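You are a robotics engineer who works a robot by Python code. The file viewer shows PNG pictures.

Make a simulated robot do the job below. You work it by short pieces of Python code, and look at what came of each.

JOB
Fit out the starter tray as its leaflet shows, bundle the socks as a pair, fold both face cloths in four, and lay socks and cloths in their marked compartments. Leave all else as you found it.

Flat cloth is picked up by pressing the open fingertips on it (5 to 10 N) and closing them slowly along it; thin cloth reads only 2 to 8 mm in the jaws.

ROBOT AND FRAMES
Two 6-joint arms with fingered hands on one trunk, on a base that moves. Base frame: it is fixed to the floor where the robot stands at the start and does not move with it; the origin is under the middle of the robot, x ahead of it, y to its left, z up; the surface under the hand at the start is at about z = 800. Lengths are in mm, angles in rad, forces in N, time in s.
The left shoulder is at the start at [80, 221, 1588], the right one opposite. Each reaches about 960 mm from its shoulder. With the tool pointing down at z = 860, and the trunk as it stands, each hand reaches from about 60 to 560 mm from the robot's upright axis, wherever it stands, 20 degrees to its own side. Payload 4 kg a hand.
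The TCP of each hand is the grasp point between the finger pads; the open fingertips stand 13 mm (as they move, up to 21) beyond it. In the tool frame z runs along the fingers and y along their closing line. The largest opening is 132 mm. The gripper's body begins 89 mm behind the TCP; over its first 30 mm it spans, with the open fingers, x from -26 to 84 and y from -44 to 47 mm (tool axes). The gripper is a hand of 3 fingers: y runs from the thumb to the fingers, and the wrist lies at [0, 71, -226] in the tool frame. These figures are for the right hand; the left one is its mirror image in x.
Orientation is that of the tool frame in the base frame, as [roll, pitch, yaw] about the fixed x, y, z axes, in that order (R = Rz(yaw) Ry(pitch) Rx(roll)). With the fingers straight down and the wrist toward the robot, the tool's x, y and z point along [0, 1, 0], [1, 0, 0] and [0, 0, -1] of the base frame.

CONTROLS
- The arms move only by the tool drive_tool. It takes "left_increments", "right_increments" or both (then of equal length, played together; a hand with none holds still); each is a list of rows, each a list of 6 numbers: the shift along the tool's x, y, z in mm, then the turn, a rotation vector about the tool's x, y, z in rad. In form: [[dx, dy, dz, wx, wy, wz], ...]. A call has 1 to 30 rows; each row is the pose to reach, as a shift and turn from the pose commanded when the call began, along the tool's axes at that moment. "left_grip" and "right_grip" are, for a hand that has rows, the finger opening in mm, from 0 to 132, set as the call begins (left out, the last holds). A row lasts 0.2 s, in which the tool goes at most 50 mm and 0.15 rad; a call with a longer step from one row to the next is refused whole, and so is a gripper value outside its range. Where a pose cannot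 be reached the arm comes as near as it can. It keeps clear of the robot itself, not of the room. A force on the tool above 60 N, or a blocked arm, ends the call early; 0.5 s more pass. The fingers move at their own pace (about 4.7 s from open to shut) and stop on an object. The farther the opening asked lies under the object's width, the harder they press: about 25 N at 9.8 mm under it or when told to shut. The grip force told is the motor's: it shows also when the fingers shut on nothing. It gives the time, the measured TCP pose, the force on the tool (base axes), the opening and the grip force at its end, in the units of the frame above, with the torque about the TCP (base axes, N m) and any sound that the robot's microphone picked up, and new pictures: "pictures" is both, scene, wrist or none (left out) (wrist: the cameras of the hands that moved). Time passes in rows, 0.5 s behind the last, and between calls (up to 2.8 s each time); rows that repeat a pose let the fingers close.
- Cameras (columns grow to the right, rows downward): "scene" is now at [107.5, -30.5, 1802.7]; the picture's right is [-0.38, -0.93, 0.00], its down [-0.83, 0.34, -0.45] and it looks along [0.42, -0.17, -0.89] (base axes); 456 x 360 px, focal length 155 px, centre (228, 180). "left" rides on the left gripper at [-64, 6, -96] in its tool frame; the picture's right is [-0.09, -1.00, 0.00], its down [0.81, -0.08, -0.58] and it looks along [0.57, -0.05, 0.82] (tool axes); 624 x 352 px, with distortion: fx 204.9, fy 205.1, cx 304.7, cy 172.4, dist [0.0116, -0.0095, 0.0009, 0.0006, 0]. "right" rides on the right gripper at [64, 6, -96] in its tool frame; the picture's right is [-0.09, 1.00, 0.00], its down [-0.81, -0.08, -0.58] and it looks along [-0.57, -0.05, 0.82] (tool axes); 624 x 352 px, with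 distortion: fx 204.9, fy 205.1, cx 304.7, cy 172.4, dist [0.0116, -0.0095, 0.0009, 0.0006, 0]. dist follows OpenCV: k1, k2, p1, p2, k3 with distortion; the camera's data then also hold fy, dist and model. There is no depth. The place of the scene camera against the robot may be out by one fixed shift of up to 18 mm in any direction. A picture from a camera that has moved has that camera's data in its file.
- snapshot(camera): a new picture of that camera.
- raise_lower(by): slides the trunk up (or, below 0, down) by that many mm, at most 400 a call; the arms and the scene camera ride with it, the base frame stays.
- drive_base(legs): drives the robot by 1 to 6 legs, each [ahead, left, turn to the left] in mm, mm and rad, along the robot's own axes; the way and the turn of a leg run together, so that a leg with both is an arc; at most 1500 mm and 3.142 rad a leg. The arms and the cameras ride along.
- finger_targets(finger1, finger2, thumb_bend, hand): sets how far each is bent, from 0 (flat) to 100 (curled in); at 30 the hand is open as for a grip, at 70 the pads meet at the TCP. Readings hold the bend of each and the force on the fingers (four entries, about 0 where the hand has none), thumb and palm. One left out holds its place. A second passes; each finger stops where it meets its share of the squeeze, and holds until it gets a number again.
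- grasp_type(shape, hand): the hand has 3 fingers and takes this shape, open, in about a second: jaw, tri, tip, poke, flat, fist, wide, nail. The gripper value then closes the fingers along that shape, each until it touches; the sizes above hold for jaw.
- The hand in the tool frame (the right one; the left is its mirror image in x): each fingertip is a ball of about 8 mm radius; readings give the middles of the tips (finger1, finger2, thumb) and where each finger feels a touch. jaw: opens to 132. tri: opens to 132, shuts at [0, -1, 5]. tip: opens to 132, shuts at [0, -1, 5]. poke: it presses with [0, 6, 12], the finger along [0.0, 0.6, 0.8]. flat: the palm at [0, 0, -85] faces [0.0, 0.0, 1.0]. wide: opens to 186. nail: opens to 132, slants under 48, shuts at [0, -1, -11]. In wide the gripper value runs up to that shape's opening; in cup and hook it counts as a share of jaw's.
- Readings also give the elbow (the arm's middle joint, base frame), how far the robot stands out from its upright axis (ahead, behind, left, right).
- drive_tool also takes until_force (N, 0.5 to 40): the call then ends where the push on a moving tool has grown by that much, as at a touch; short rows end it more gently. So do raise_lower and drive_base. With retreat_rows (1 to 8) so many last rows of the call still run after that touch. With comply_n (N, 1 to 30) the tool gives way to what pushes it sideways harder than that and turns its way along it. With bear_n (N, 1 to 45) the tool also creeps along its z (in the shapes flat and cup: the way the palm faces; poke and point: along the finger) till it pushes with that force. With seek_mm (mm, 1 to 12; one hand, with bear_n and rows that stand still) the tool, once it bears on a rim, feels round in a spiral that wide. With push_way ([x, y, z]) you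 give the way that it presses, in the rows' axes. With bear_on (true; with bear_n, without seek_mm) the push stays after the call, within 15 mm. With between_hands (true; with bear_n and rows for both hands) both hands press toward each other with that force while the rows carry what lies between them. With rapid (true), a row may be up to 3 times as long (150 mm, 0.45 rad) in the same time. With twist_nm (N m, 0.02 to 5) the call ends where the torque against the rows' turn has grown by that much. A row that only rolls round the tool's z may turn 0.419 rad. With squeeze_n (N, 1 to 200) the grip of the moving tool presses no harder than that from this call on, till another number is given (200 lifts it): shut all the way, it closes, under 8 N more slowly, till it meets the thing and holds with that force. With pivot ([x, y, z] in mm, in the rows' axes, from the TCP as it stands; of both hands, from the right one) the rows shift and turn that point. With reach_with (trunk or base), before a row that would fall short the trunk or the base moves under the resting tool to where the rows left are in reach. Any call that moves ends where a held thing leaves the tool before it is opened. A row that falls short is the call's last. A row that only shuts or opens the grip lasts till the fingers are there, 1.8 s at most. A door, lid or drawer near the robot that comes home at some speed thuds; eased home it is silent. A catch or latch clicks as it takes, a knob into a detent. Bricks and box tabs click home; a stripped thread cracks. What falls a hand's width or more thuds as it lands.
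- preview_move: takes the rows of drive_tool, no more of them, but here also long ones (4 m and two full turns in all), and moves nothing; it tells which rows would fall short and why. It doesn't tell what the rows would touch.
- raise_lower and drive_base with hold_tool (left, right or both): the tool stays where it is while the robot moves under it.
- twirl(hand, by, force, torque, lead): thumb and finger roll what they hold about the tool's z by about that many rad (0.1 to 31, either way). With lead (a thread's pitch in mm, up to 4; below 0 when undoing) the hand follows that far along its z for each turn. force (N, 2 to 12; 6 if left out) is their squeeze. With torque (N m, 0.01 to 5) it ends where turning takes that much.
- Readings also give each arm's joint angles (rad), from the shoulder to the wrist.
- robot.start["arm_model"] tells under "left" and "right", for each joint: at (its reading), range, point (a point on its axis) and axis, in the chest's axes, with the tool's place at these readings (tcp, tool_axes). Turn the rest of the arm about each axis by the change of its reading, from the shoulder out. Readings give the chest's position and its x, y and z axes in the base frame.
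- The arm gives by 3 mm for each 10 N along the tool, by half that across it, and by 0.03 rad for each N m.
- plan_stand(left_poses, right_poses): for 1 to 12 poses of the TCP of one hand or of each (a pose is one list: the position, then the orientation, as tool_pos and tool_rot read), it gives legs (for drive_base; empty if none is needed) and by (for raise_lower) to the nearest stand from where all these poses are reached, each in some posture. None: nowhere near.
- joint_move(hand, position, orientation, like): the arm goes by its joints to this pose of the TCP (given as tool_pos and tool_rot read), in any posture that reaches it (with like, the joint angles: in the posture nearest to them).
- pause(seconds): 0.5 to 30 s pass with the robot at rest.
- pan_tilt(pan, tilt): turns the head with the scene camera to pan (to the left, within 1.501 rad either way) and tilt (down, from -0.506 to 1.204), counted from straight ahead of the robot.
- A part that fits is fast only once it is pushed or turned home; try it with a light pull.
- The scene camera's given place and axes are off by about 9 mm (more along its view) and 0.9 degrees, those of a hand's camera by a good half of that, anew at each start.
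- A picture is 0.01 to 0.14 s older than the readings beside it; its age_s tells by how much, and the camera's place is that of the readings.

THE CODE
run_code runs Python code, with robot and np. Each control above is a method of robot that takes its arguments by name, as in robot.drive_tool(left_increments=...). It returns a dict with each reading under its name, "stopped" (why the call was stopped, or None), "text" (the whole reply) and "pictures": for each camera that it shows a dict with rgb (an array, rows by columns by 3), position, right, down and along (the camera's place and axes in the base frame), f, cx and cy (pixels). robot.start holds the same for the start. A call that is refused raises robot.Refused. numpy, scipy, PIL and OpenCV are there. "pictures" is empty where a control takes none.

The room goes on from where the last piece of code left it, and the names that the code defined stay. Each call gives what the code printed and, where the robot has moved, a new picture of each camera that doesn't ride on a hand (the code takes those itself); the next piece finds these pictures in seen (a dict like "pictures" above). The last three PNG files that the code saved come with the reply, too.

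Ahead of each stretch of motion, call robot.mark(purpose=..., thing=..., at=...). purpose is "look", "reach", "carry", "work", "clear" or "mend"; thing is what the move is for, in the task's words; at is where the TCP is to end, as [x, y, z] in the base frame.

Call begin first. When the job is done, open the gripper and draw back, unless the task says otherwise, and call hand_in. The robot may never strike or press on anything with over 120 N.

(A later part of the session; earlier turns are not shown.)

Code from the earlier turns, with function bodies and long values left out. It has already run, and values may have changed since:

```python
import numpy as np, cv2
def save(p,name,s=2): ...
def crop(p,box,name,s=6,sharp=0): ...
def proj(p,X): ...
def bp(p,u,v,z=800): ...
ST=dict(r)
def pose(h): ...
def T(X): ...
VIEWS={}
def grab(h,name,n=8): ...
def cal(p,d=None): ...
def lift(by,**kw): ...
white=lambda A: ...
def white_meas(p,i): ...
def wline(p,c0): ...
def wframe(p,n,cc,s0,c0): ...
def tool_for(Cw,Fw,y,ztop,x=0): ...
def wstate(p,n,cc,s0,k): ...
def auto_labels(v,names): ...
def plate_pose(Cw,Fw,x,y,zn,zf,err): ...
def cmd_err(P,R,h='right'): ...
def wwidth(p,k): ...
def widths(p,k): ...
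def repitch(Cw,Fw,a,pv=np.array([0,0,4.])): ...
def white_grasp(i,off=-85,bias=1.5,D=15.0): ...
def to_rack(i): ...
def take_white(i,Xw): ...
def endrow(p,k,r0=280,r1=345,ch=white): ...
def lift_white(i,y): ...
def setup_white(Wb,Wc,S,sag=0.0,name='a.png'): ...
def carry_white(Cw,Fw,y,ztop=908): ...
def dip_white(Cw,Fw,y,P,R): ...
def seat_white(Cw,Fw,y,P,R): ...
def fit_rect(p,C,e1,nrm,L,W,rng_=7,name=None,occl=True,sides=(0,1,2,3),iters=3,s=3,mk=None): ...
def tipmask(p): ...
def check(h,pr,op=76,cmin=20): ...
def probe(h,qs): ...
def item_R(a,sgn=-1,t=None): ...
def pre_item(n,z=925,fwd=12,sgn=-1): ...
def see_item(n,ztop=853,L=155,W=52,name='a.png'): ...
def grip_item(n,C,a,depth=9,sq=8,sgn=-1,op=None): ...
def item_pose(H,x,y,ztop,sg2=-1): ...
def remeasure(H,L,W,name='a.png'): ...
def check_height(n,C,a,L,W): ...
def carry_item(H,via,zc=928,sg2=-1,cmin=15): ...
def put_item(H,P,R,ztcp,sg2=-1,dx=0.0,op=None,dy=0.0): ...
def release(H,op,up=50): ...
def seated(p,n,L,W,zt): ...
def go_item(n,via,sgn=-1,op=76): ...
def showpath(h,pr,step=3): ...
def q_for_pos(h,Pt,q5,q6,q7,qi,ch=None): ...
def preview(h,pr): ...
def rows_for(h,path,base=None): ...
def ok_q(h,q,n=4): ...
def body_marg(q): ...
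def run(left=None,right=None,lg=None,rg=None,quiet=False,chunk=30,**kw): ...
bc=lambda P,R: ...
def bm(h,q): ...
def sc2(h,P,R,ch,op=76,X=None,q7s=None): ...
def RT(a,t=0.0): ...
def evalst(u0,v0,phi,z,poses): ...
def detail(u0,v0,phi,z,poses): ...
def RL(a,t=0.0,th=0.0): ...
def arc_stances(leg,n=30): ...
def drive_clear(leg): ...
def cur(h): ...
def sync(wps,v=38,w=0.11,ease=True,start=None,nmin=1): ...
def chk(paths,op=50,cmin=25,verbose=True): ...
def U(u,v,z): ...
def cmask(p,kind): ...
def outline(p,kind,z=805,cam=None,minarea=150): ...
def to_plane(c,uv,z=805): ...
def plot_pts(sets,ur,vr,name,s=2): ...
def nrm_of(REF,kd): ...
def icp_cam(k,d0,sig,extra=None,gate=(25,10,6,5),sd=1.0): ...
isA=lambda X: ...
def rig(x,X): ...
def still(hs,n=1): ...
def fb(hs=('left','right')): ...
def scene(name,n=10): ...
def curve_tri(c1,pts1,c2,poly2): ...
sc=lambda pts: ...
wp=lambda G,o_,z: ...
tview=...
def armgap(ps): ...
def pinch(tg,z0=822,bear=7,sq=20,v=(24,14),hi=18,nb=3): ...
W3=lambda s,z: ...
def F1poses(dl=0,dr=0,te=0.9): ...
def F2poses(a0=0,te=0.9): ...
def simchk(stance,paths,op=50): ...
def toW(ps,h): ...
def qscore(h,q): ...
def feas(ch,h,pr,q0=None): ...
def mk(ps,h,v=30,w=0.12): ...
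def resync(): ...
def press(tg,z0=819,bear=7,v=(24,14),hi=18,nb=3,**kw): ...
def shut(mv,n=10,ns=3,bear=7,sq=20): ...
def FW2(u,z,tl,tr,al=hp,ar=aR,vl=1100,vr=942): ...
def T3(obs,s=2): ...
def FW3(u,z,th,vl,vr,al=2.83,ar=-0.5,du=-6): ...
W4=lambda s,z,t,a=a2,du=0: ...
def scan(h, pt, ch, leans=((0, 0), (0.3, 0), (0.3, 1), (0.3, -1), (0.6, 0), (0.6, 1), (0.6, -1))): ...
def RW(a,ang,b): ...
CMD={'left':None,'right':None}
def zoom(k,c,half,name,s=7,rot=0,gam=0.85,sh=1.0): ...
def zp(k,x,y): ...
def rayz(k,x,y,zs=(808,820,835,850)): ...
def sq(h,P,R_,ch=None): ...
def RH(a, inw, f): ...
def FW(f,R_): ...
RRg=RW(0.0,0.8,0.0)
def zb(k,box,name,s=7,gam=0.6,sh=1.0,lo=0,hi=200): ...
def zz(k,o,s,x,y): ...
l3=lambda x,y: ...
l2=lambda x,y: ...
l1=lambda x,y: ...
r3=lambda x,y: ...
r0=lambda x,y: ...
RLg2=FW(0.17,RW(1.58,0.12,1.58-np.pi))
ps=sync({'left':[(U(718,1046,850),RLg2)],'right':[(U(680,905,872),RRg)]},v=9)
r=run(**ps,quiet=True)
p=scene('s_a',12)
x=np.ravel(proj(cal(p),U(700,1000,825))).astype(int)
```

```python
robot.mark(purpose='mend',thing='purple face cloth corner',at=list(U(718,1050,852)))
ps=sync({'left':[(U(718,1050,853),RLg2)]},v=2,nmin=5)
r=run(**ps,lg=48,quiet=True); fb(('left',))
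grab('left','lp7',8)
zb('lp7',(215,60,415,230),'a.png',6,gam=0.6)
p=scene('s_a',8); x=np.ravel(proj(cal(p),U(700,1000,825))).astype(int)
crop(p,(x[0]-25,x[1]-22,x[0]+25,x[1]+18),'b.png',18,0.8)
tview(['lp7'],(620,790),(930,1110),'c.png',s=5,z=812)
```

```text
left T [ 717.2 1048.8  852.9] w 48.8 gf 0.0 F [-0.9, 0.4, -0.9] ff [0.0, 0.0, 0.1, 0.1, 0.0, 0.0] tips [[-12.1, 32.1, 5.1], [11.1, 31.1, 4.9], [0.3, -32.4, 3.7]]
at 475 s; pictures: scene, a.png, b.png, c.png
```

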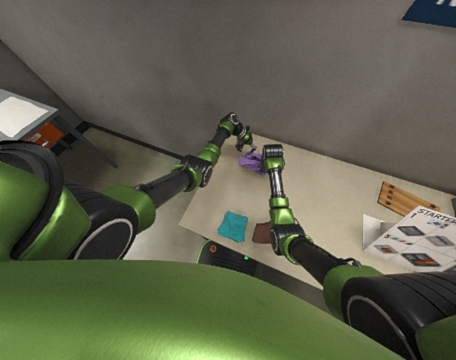

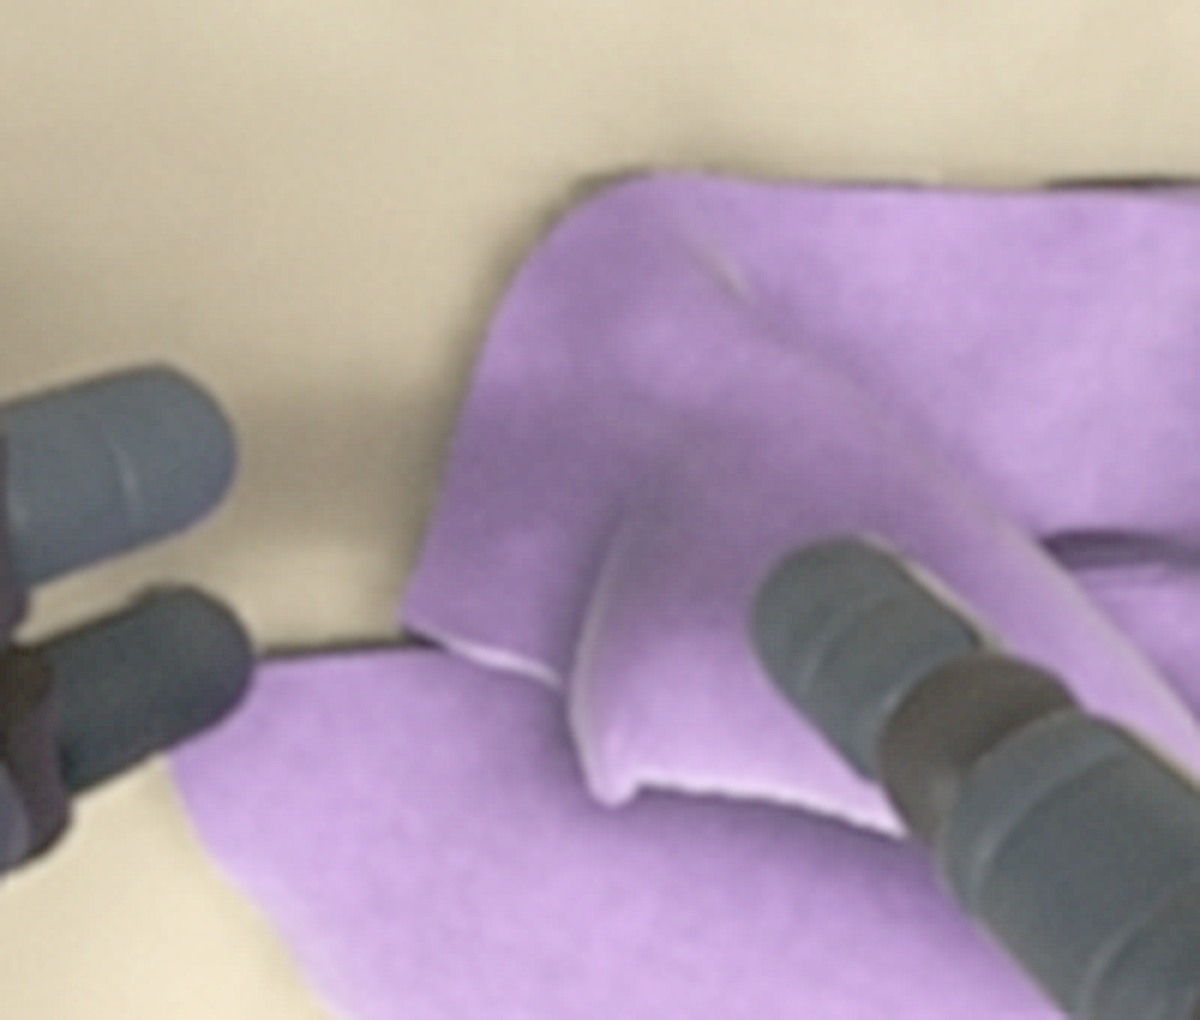

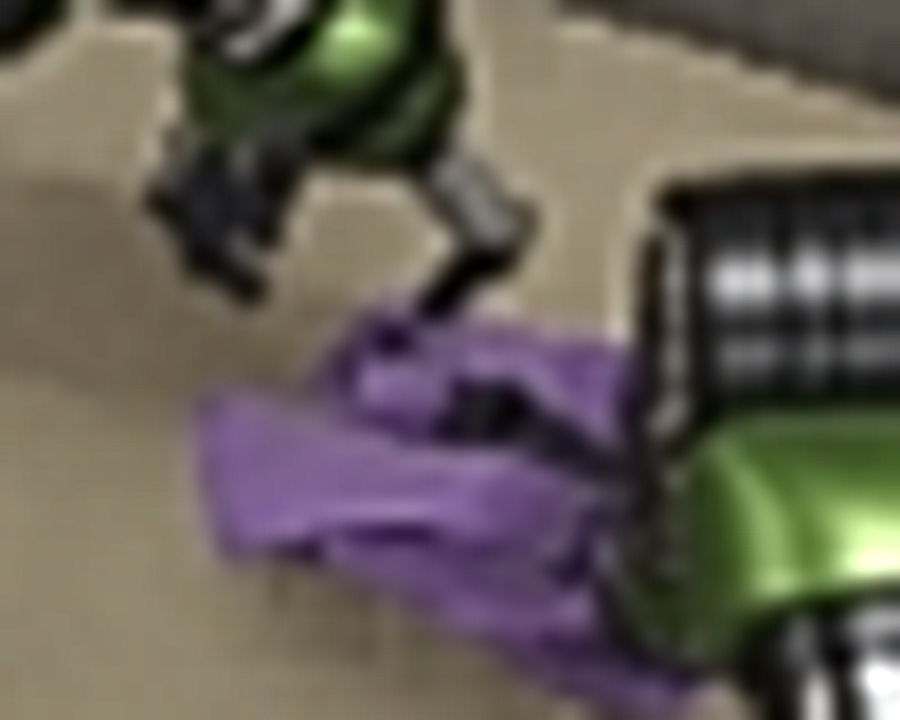

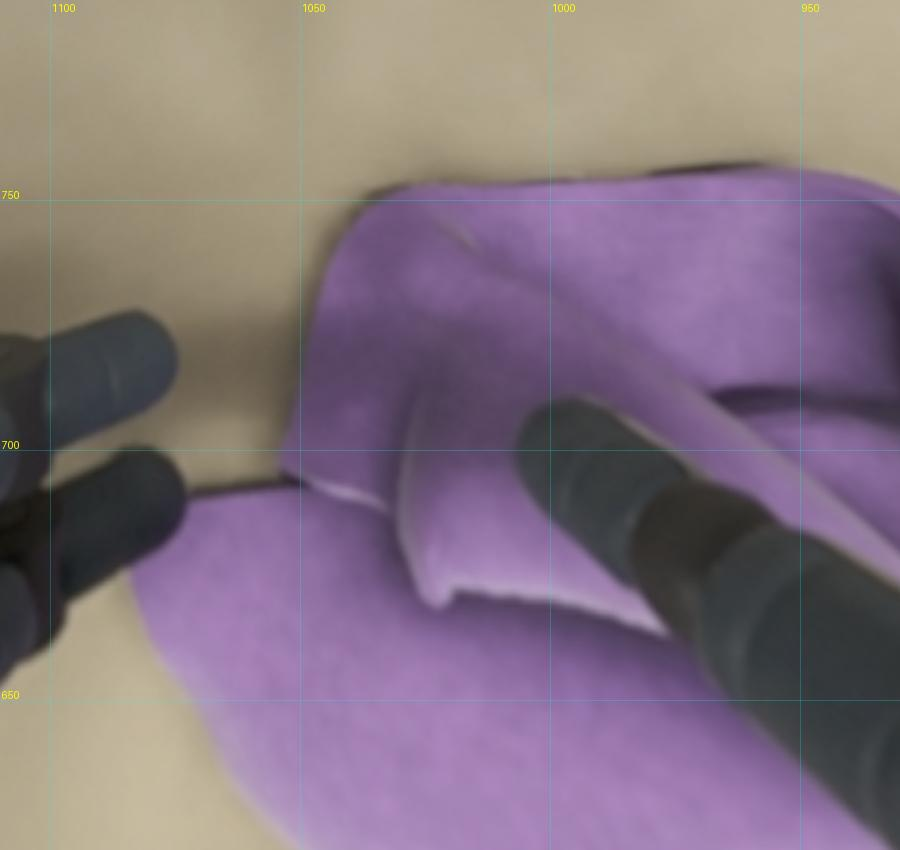

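```python
for a,f in [(1.42,0.17),(1.5,0.12),(1.5,0.08),(1.57,0.08)]: print(a,f,sq('left',(712,1024,815),FW(f,RW(a,0.03,a-np.pi))))
RLg3=FW(0.1,RW(1.5,0.03,1.5-np.pi))
press({'left':((712,1024),RLg3)},z0=823,bear=7,hi=18,lg=31)
zb('press_left',(200,60,420,230),'a.png',6,gam=0.6)
P,R_=pose('left'); print([np.round(T(P+R_@np.array(t)),1).tolist() for t in ST['left_fingertips']])
```

```text
1.42 0.17 (np.float64(0.8), [-0.2, 0.82, 0.0, 0.49, 0.74, -1.31, 1.21])
1.5 0.12 (np.float64(0.5), [-0.2, 0.87, 0.0, 0.38, 0.77, -1.26, 1.26])
1.5 0.08 None
1.57 0.08 None
  left T [ 712.3 1023.1  818.3] w 24.2 gf 0.2 F [-4.3, 0.9, 8.7] ff [0.1, 0.1, 0.0, 0.1, 0.0, 0.1] tips [[-12.1, 19.5, 4.2], [11.9, 19.1, 4.7], [0.7, -20.8, 3.6]]
[[726.1, 1041.6, 814.9], [702.3, 1042.8, 812.0], [710.5, 1002.3, 815.2]]
at 478 s; pictures: scene, a.png
```

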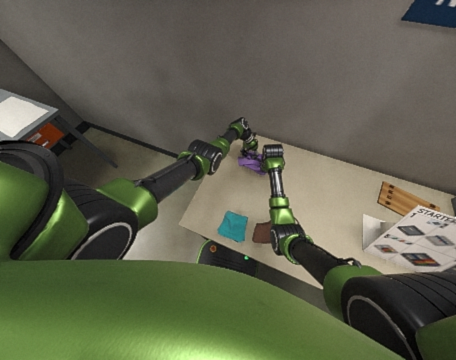

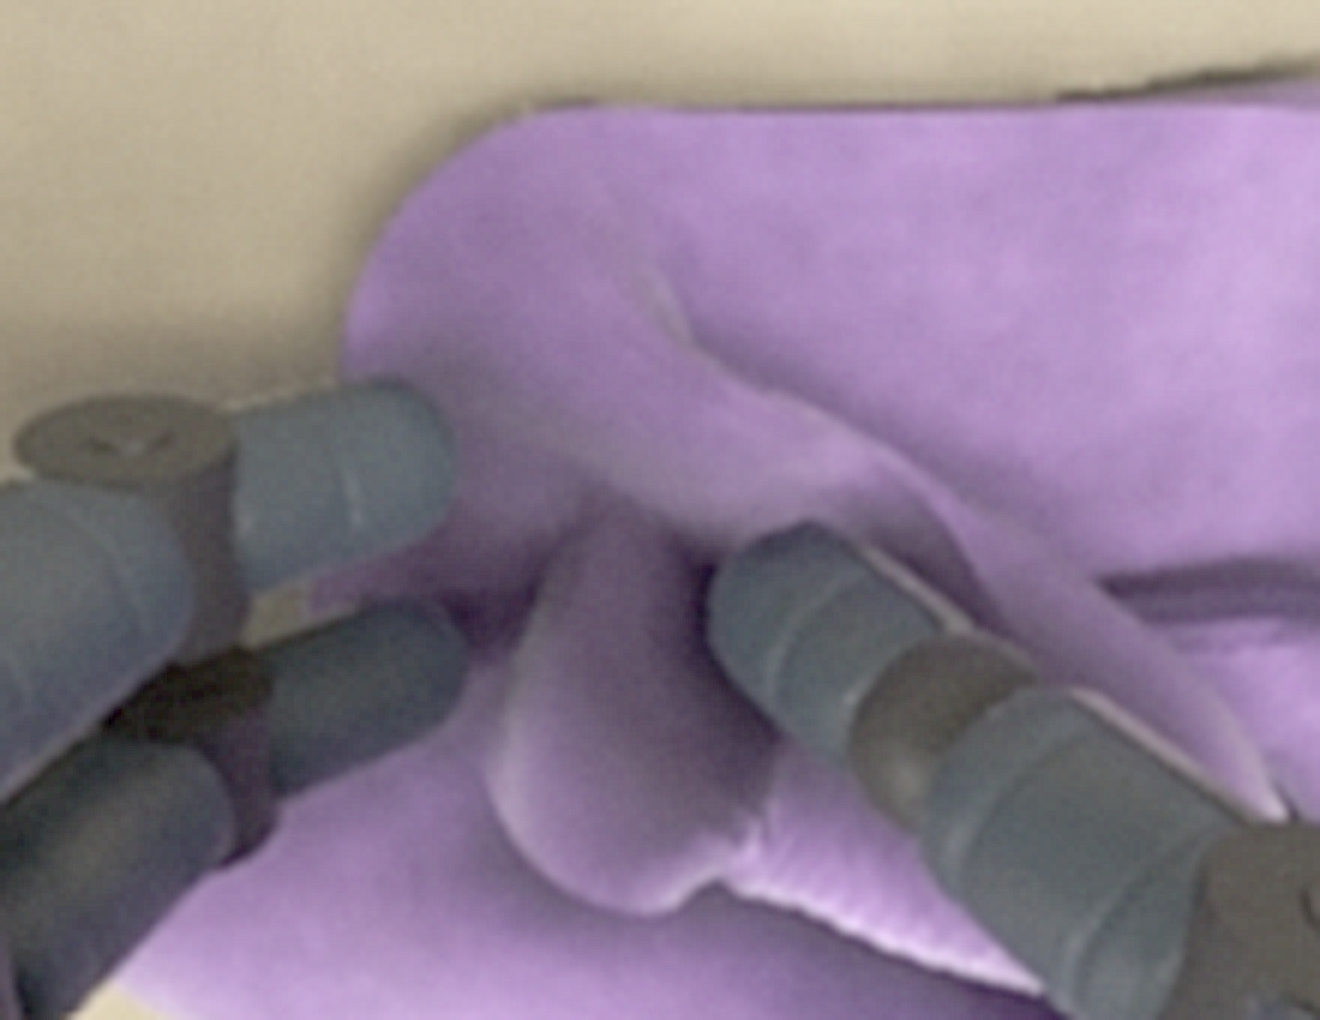

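```python
shut({'left':(0,2)},n=5,ns=2,bear=7)
robot.mark(purpose='work',thing='purple face cloth (spread it)',at=list(U(708,1035,870)))
RLg4=FW(0.3,RW(1.35,0.05,1.35-np.pi))
ps=sync({'left':[(U(711,1026,835),FW(0.15,RW(1.48,0.03,1.48-np.pi))),(U(706,1035,872),RLg4)],'right':[(U(683,902,880),RRg),(U(690,895,900),RRg)]},v=[8,14])
assert chk(ps,op=10,verbose=False)
r=run(**ps,quiet=True); fb(('left','right')); print(r['stopped'])
grab('left','lp8',3); grab('right','rp8',3)
save(VIEWS['lp8'],'a.png'); save(VIEWS['rp8'],'b.png')
```

```text
left T [ 713.2 1024.1  816. ] w 9.4 gf 20.0 F [-4.4, -0.3, 6.9] ff [0.0, 0.0, 0.0, 0.0, 0.0, 0.0] tips [[-11.6, 3.6, 1.1], [11.7, 10.4, 3.7], [0.2, -4.8, -0.4]]
t 480.3 None
Traceback (most recent call last):
  File "code219", line 6, in <module>
    assert chk(ps,op=10,verbose=False)
           ~~~^^^^^^^^^^^^^^^^^^^^^^^^
AssertionError
at 483 s; pictures: scene
```

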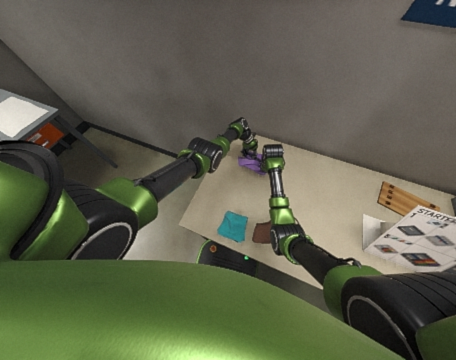

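```python
chk(ps,op=10)
zb('pinch_left',(200,60,420,230),'a.png',6,gam=0.6)
print(np.round(ST['left_joint angles'],2),np.round(ST['right_joint angles'],2),ST['chest position'],ST['trunk travel left (down, up)'])
```

```text
left row 0 unreachable [ 478. 1153.  817.]
right 7 rows {'clear': 418.56, 'marg': 0.24, 'jump': 0.02} end q [-0.27  0.31  0.    1.55 -0.04 -1.77  0.41]
   body 1.14 q6min -1.77 q4min 1.5
[-0.2   0.88  0.    0.38  0.76 -1.27  1.27] [-0.3   0.28  0.    1.52 -0.04 -1.7   0.44] [-168.7, 886.5, 1392.0] [-645.0, 195.0]
at 483 s; pictures: scene, a.png
```

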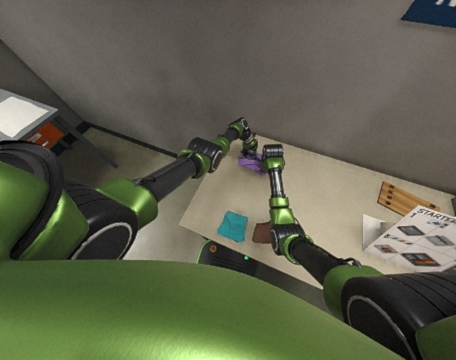

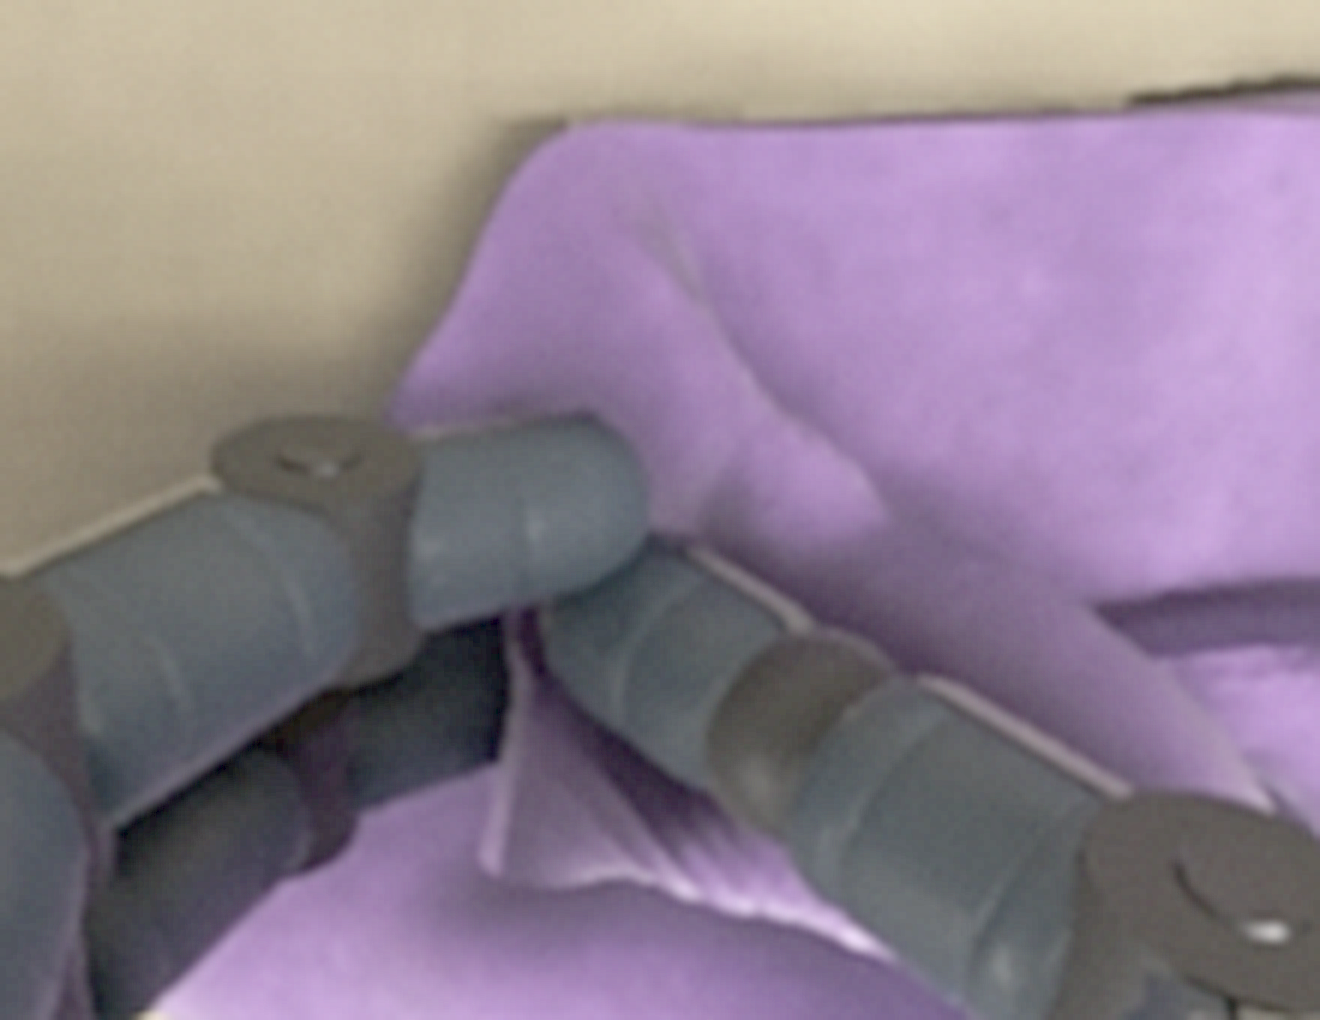

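```python
robot.mark(purpose='work',thing='purple face cloth (spread it)',at=list(U(713,1024,1000)))
r=lift(183); fb(('left','right')); print(r['stopped'],r['time'],r['chest position'])
grab('left','lp8',2); grab('right','rp8',2)
save(VIEWS['lp8'],'a.png'); save(VIEWS['rp8'],'b.png')
p=scene('s_a',3); x=np.ravel(proj(cal(p),U(700,970,930))).astype(int)
crop(p,(x[0]-45,x[1]-40,x[0]+45,x[1]+40),'c.png',11,0.8)
```

```text
left T [ 713.7 1024.4  994.8] w 7.0 gf 20.3 F [-1.2, 1.3, -0.7] ff [0.1, 0.0, 0.0, 0.0, 0.0, 0.0] tips [[-11.8, 1.5, 2.3], [12.0, 9.6, 3.6], [0.2, -4.8, -0.4]]
  right T [ 681.7  904.7 1054.2] w 0.0 gf 19.9 F [2.3, -1.2, -0.1] ff [0.1, 0.0, 0.0, 0.1, 0.0, 0.1] tips [[11.1, 5.4, 6.7], [-12.2, 4.7, 6.2], [-0.7, -6.0, 4.4]]
None 485.7 [-166.4, 887.5, 1575.9]
at 489 s; pictures: scene, a.png, b.png, c.png
```

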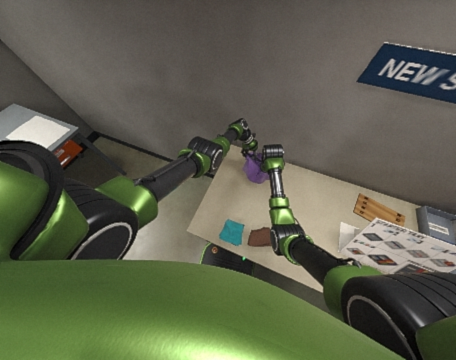

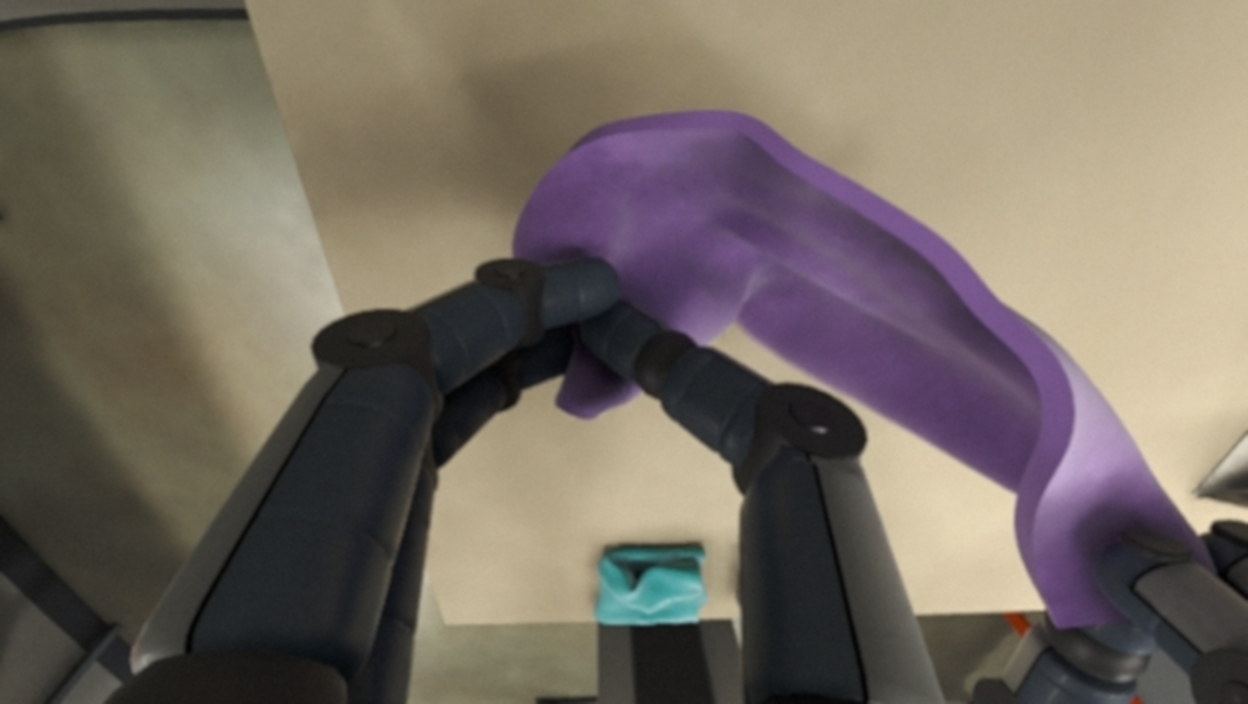

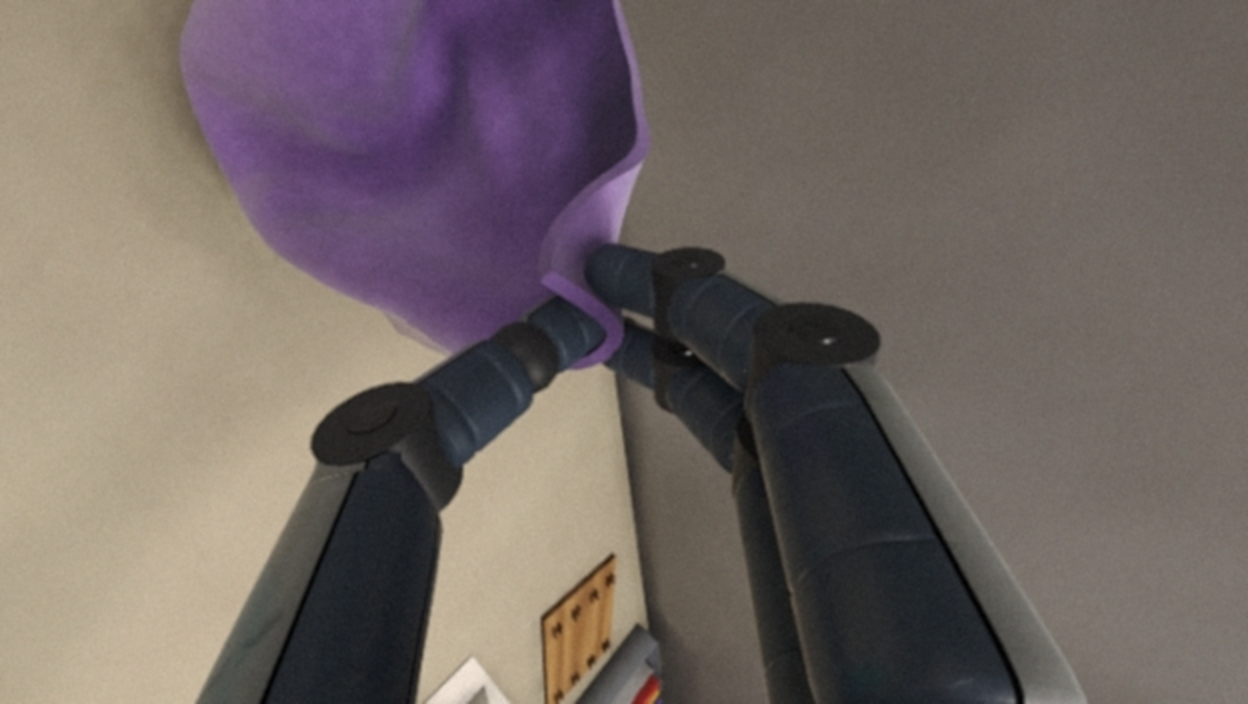

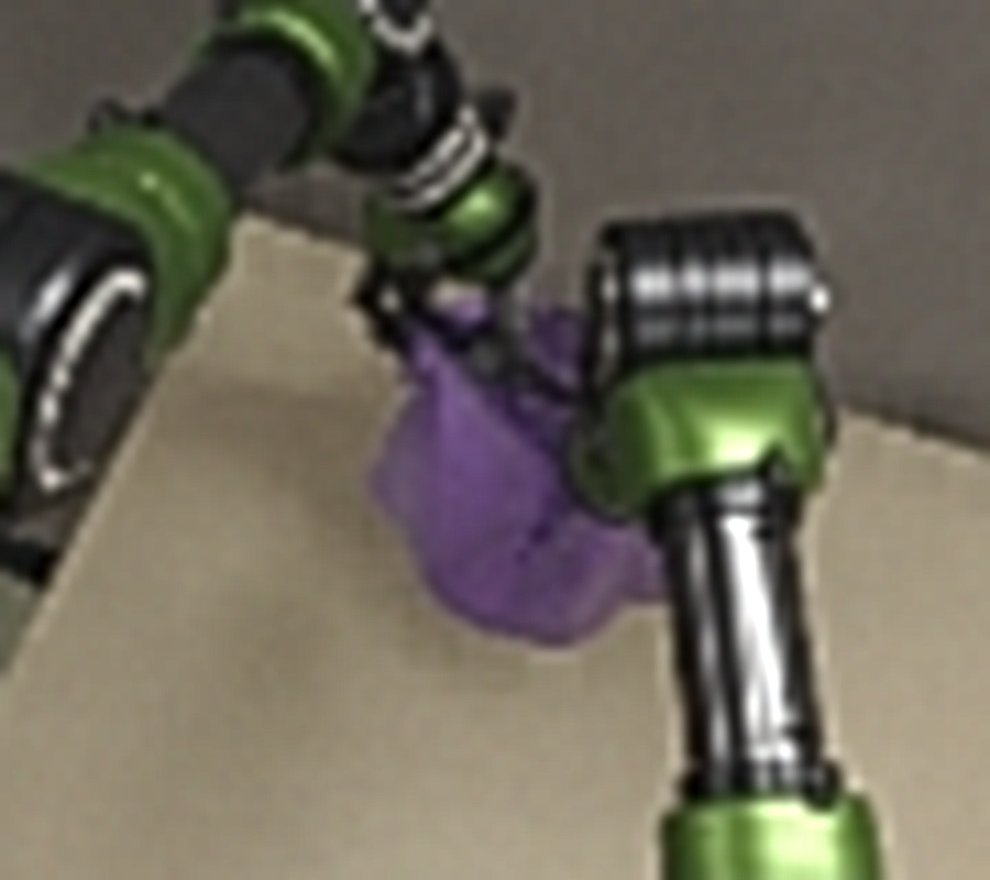

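```python
for P in [(600,1085),(500,1085),(400,1078),(400,1040),(450,985),(500,930),(500,890),(460,850),(420,835)]:
    print(P,'L',[[ float((sq('left',(P[0],1103,P[1]),RH(a,-i,f)) or (-9,))[0]) for f in(0.7,0.85,1.0)] for a,i in((0.2,0.0),(0.5,0.0),(0.3,0.2))],'R',[[ float((sq('right',(P[0],900,P[1]),RH(-0.1,i,f)) or (-9,))[0]) for f in(0.6,0.8,1.0)] for i in(0.6,0.9)])
```

```text
(600, 1085) L [[0.7, 2.2, 3.8], [1.3, 2.7, 4.3], [0.7, 2.0, 3.5]] R [[0.6, 2.1, 4.0], [0.5, 1.7, 3.1]]
(500, 1085) L [[0.4, 2.0, 3.9], [0.9, 2.6, 4.4], [0.2, 1.7, 3.4]] R [[0.6, 2.4, 4.4], [0.3, 1.6, 3.2]]
(400, 1078) L [[0.8, 2.6, 2.7], [1.4, 2.7, 2.8], [0.5, 2.2, 3.0]] R [[1.5, 3.1, 3.2], [0.7, 2.3, 3.8]]
(400, 1040) L [[1.8, 3.7, 3.7], [2.4, 3.7, 3.4], [1.4, 3.1, 3.6]] R [[2.3, 4.2, 3.4], [1.4, 3.0, 3.9]]
(450, 985) L [[2.9, 4.7, 4.9], [3.4, 4.9, 4.9], [2.5, 4.1, 4.8]] R [[2.9, 4.8, 4.8], [2.1, 3.6, 4.4]]
(500, 930) L [[4.1, 4.1, 4.1], [4.1, 4.1, 4.1], [3.8, 4.0, 4.0]] R [[3.8, 4.0, 4.0], [3.1, 3.4, 3.5]]
(500, 890) L [[3.7, 3.7, 3.7], [3.7, 3.7, 3.6], [3.5, 3.6, 3.5]] R [[3.4, 3.5, 3.5], [2.7, 2.9, 3.0]]
(460, 850) L [[3.5, 3.5, 3.4], [3.5, 3.5, 3.4], [3.4, 3.4, 3.3]] R [[3.2, 3.3, 3.2], [2.5, 2.6, 2.6]]
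(420, 835) L [[3.6, 3.6, 3.4], [3.6, 3.5, 3.4], [3.4, 3.4, 3.3]] R [[3.3, 3.3, 3.2], [2.6, 2.7, 2.6]]
at 489 s; pictures: none, as the robot has not moved
```

```python
RLh=RH(0.25,0.0,0.75); RRh=RH(-0.1,0.8,0.7)
ps=sync({'left':[(U(680,1045,1040),RH(1.05,0,0.45)),(U(600,1080,1085),RH(0.5,0,0.7)),(U(430,1097,1082),RLh)],
         'right':[(U(670,902,1072),RH(-0.03,0.25,0.78)),(U(600,901,1085),RH(-0.08,0.6,0.74)),(U(430,902,1082),RRh)]},v=[20,26,30],w=0.1)
ok=chk(ps,op=10); print(np.round(armgap(ps)),np.round([np.linalg.norm(a[0]-b[0]) for a,b in zip(ps['left'],ps['right'])]))
if not ok:
    CMD['left']=None
    ok=chk({h:p[1:] for h,p in ps.items()},op=10)
assert ok
robot.mark(purpose='work',thing='purple face cloth (spread it)',at=list(U(430,1097,1082)))
r=run(**ps,quiet=True); fb(('left','right')); print(r['stopped'],r['time'])
grab('left','lp9',2); grab('right','rp9',2)
save(VIEWS['lp9'],'a.png'); save(VIEWS['rp9'],'b.png')
p=scene('s_a',3); x=np.ravel(proj(cal(p),U(430,1000,960))).astype(int)
crop(p,(x[0]-45,x[1]-40,x[0]+45,x[1]+40),'c.png',11,0.8)
```

```text
left 19 rows {'clear': 635.6, 'marg': 0.12, 'jump': 0.22} end q [-0.22 -0.3   0.    2.24  0.16 -1.86  0.31]
   body 0.54 q6min -1.89 q4min 0.46
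right 19 rows {'clear': 398.67, 'marg': 0.17, 'jump': 0.09} end q [-0.01 -0.33  0.    2.11  0.69 -1.82 -0.14]
   body 0.49 q6min -1.84 q4min 1.52
[ 36.  33.  32.  32.  34.  39.  47.  57.  67.  69.  73.  78.  83.  88.  93.  97. 102. 107. 109.] [137. 137. 138. 140. 143. 146. 149. 154. 159. 165. 171. 176. 181. 184. 188. 190. 193. 194. 195.]
  left T [ 428.5 1098.3 1080.9] w 4.7 gf 19.8 F [-0.8, 1.1, -0.8] ff [0.0, 0.0, 0.1, 0.0, 0.0, 0.1] tips [[-11.8, 1.5, 2.3], [12.1, 8.6, 3.1], [-0.3, -4.1, 1.2]]
  right T [ 431.4  901.2 1081.5] w 0.0 gf 20.1 F [0.6, -2.2, 0.9] ff [0.0, 0.1, 0.0, 0.0, 0.1, 0.0] tips [[12.1, 5.5, 5.3], [-12.2, 4.7, 6.2], [-0.7, -6.0, 4.4]]
None 493.7
at 495 s; pictures: scene, a.png, b.png, c.png
```

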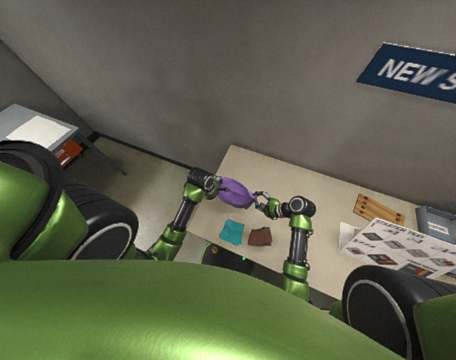

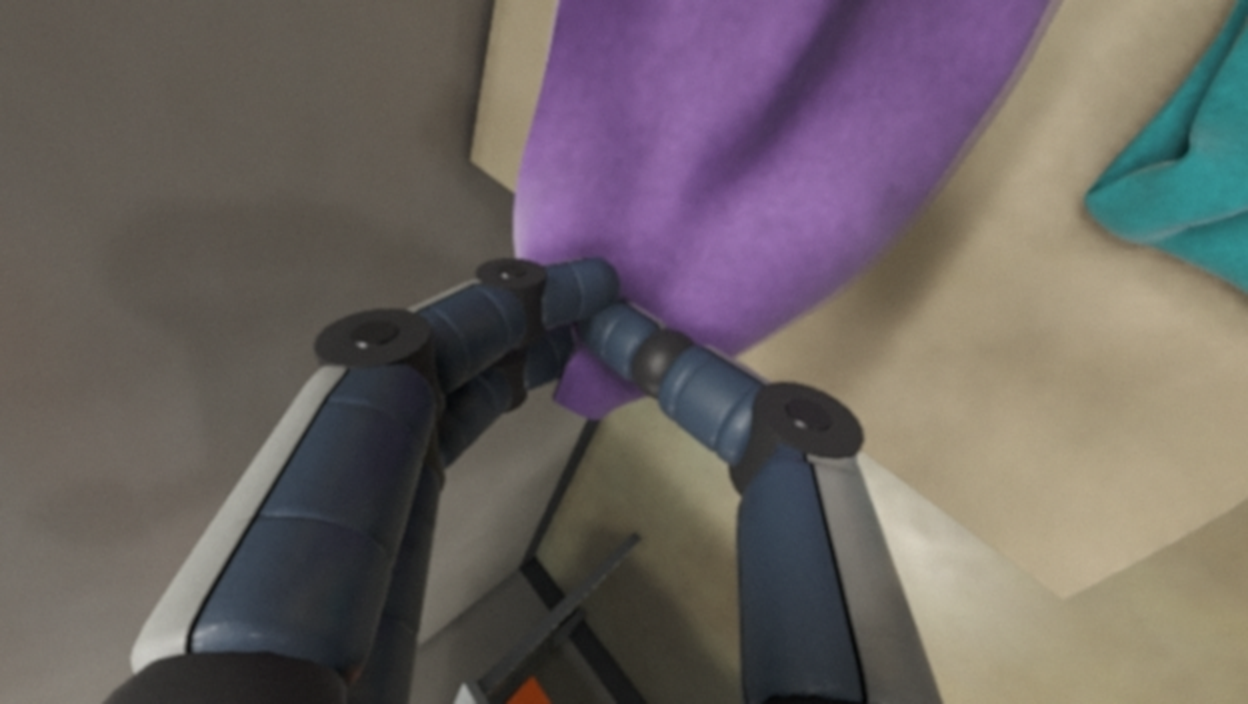

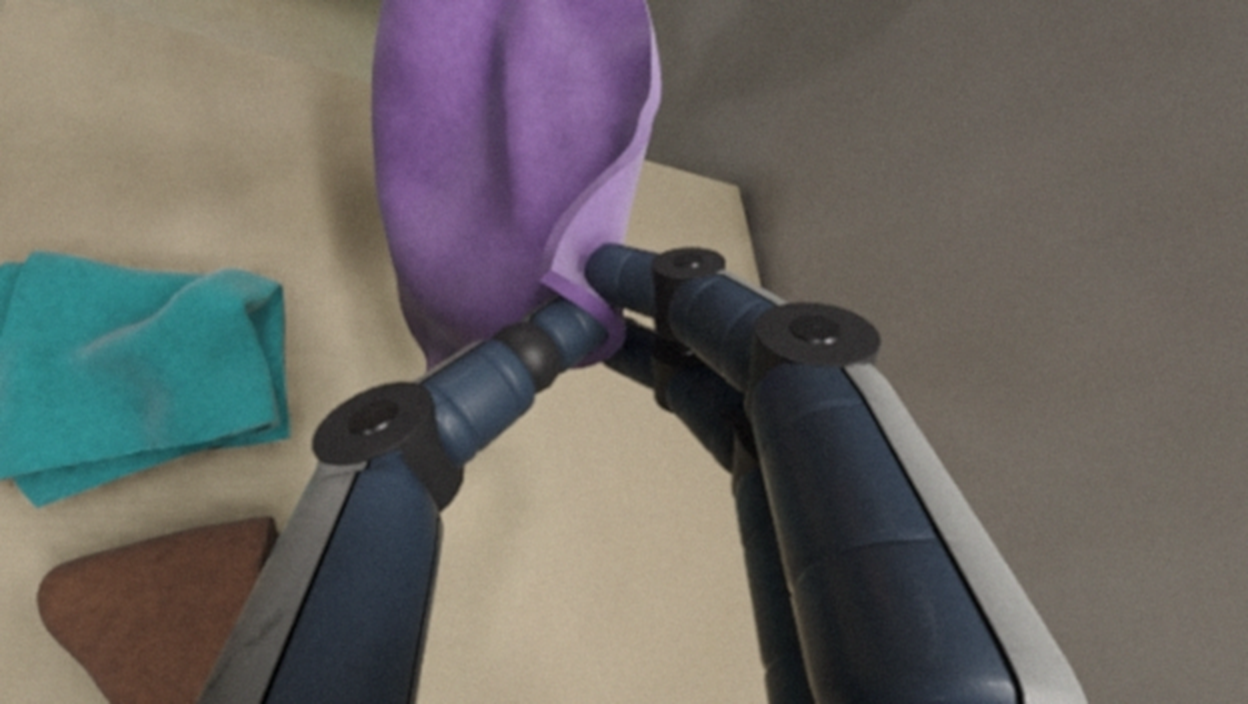

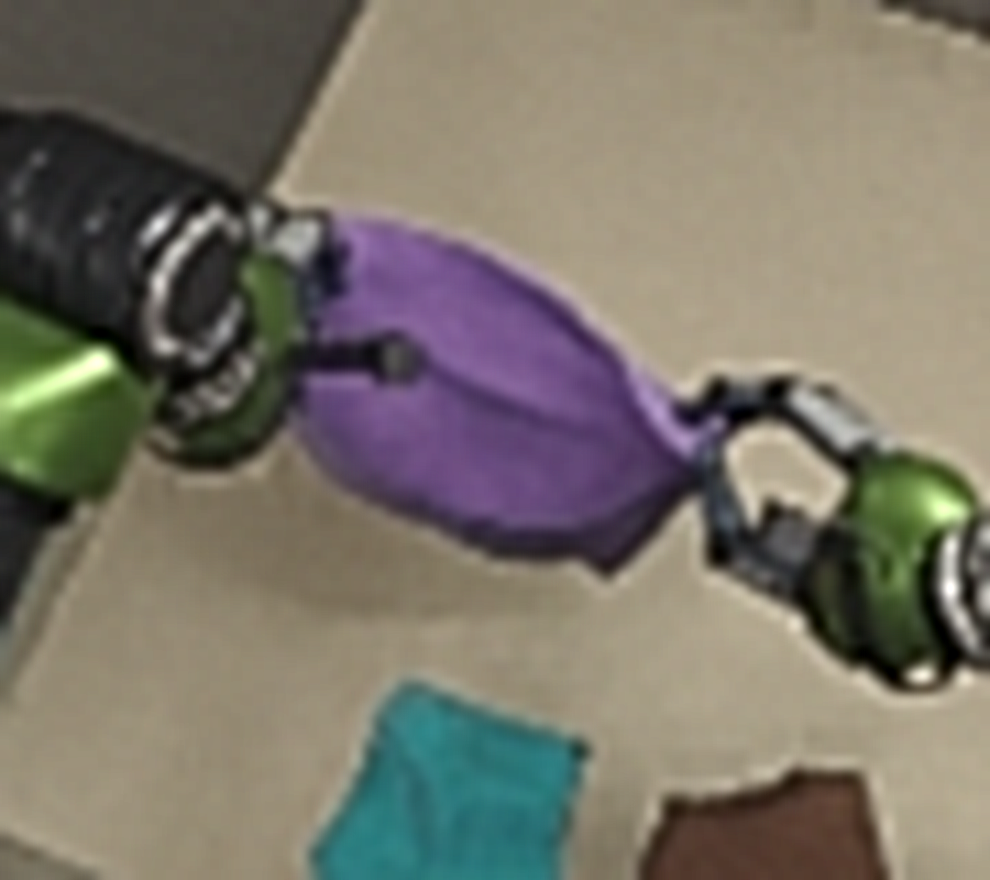

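```python
p=scene('s_h',10); c=cal(p); x=np.ravel(proj(c,U(430,1000,960))).astype(int); o=(x[0]-45,x[1]-40)
crop(p,(x[0]-45,x[1]-40,x[0]+45,x[1]+40),'c.png',11,0.8)
for q in [(610,578),(570,560),(480,555),(370,505),(305,440)]:
    print(q,[np.round(T(bp(c,o[0]+q[0]/11-.5,o[1]+q[1]/11-.5,z))[:2]).tolist() for z in (830,850,900,950)])
grab('left','lp9',4); grab('right','rp9',4)
for k,qs in (('rp9',[(428,365),(400,300),(375,120),(382,5)]),('lp9',[(1060,2),(980,125),(880,255),(742,355)])):
    c=cal(VIEWS[k])
    for q in qs: print(k,q,[np.round(T(bp(c,q[0]/2-.5,q[1]/2-.5,z))[:2]).tolist() for z in (830,850,900,950)])
fb(('left','right')); print(ST['time'])
save(VIEWS['lp9'],'a.png'); save(VIEWS['rp9'],'b.png')
```

```text
(610, 578) [[431.0, 924.0], [424.0, 924.0], [408.0, 924.0], [392.0, 924.0]]
(570, 560) [[432.0, 950.0], [425.0, 949.0], [409.0, 948.0], [393.0, 946.0]]
(480, 555) [[414.0, 999.0], [408.0, 998.0], [393.0, 994.0], [377.0, 990.0]]
(370, 505) [[417.0, 1071.0], [411.0, 1068.0], [395.0, 1061.0], [380.0, 1053.0]]
(305, 440) [[439.0, 1124.0], [433.0, 1120.0], [416.0, 1110.0], [399.0, 1099.0]]
rp9 (428, 365) [[427.0, 943.0], [424.0, 939.0], [416.0, 929.0], [408.0, 919.0]]
rp9 (400, 300) [[410.0, 995.0], [407.0, 988.0], [402.0, 971.0], [397.0, 953.0]]
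rp9 (375, 120) [[397.0, 1155.0], [395.0, 1138.0], [392.0, 1097.0], [388.0, 1056.0]]
rp9 (382, 5) [[405.0, 1280.0], [403.0, 1256.0], [399.0, 1197.0], [394.0, 1137.0]]
lp9 (1060, 2) [[404.0, 939.0], [403.0, 945.0], [398.0, 960.0], [394.0, 974.0]]
lp9 (980, 125) [[399.0, 997.0], [397.0, 1000.0], [394.0, 1006.0], [390.0, 1012.0]]
lp9 (880, 255) [[397.0, 1080.0], [396.0, 1078.0], [392.0, 1072.0], [389.0, 1065.0]]
lp9 (742, 355) [[434.0, 1201.0], [431.0, 1191.0], [422.0, 1167.0], [413.0, 1143.0]]
  left T [ 428.5 1098.3 1080.9] w 4.7 gf 19.8 F [-0.8, 1.1, -0.8] ff [0.0, 0.0, 0.1, 0.0, 0.0, 0.1] tips [[-11.8, 1.5, 2.3], [12.1, 8.6, 3.1], [-0.3, -4.1, 1.2]]
  right T [ 431.4  901.2 1081.5] w 0.0 gf 20.1 F [0.6, -2.2, 0.9] ff [0.0, 0.1, 0.0, 0.0, 0.1, 0.0] tips [[12.1, 5.5, 5.3], [-12.2, 4.7, 6.2], [-0.7, -6.0, 4.4]]
493.7
at 495 s; pictures: c.png, a.png, b.png
```

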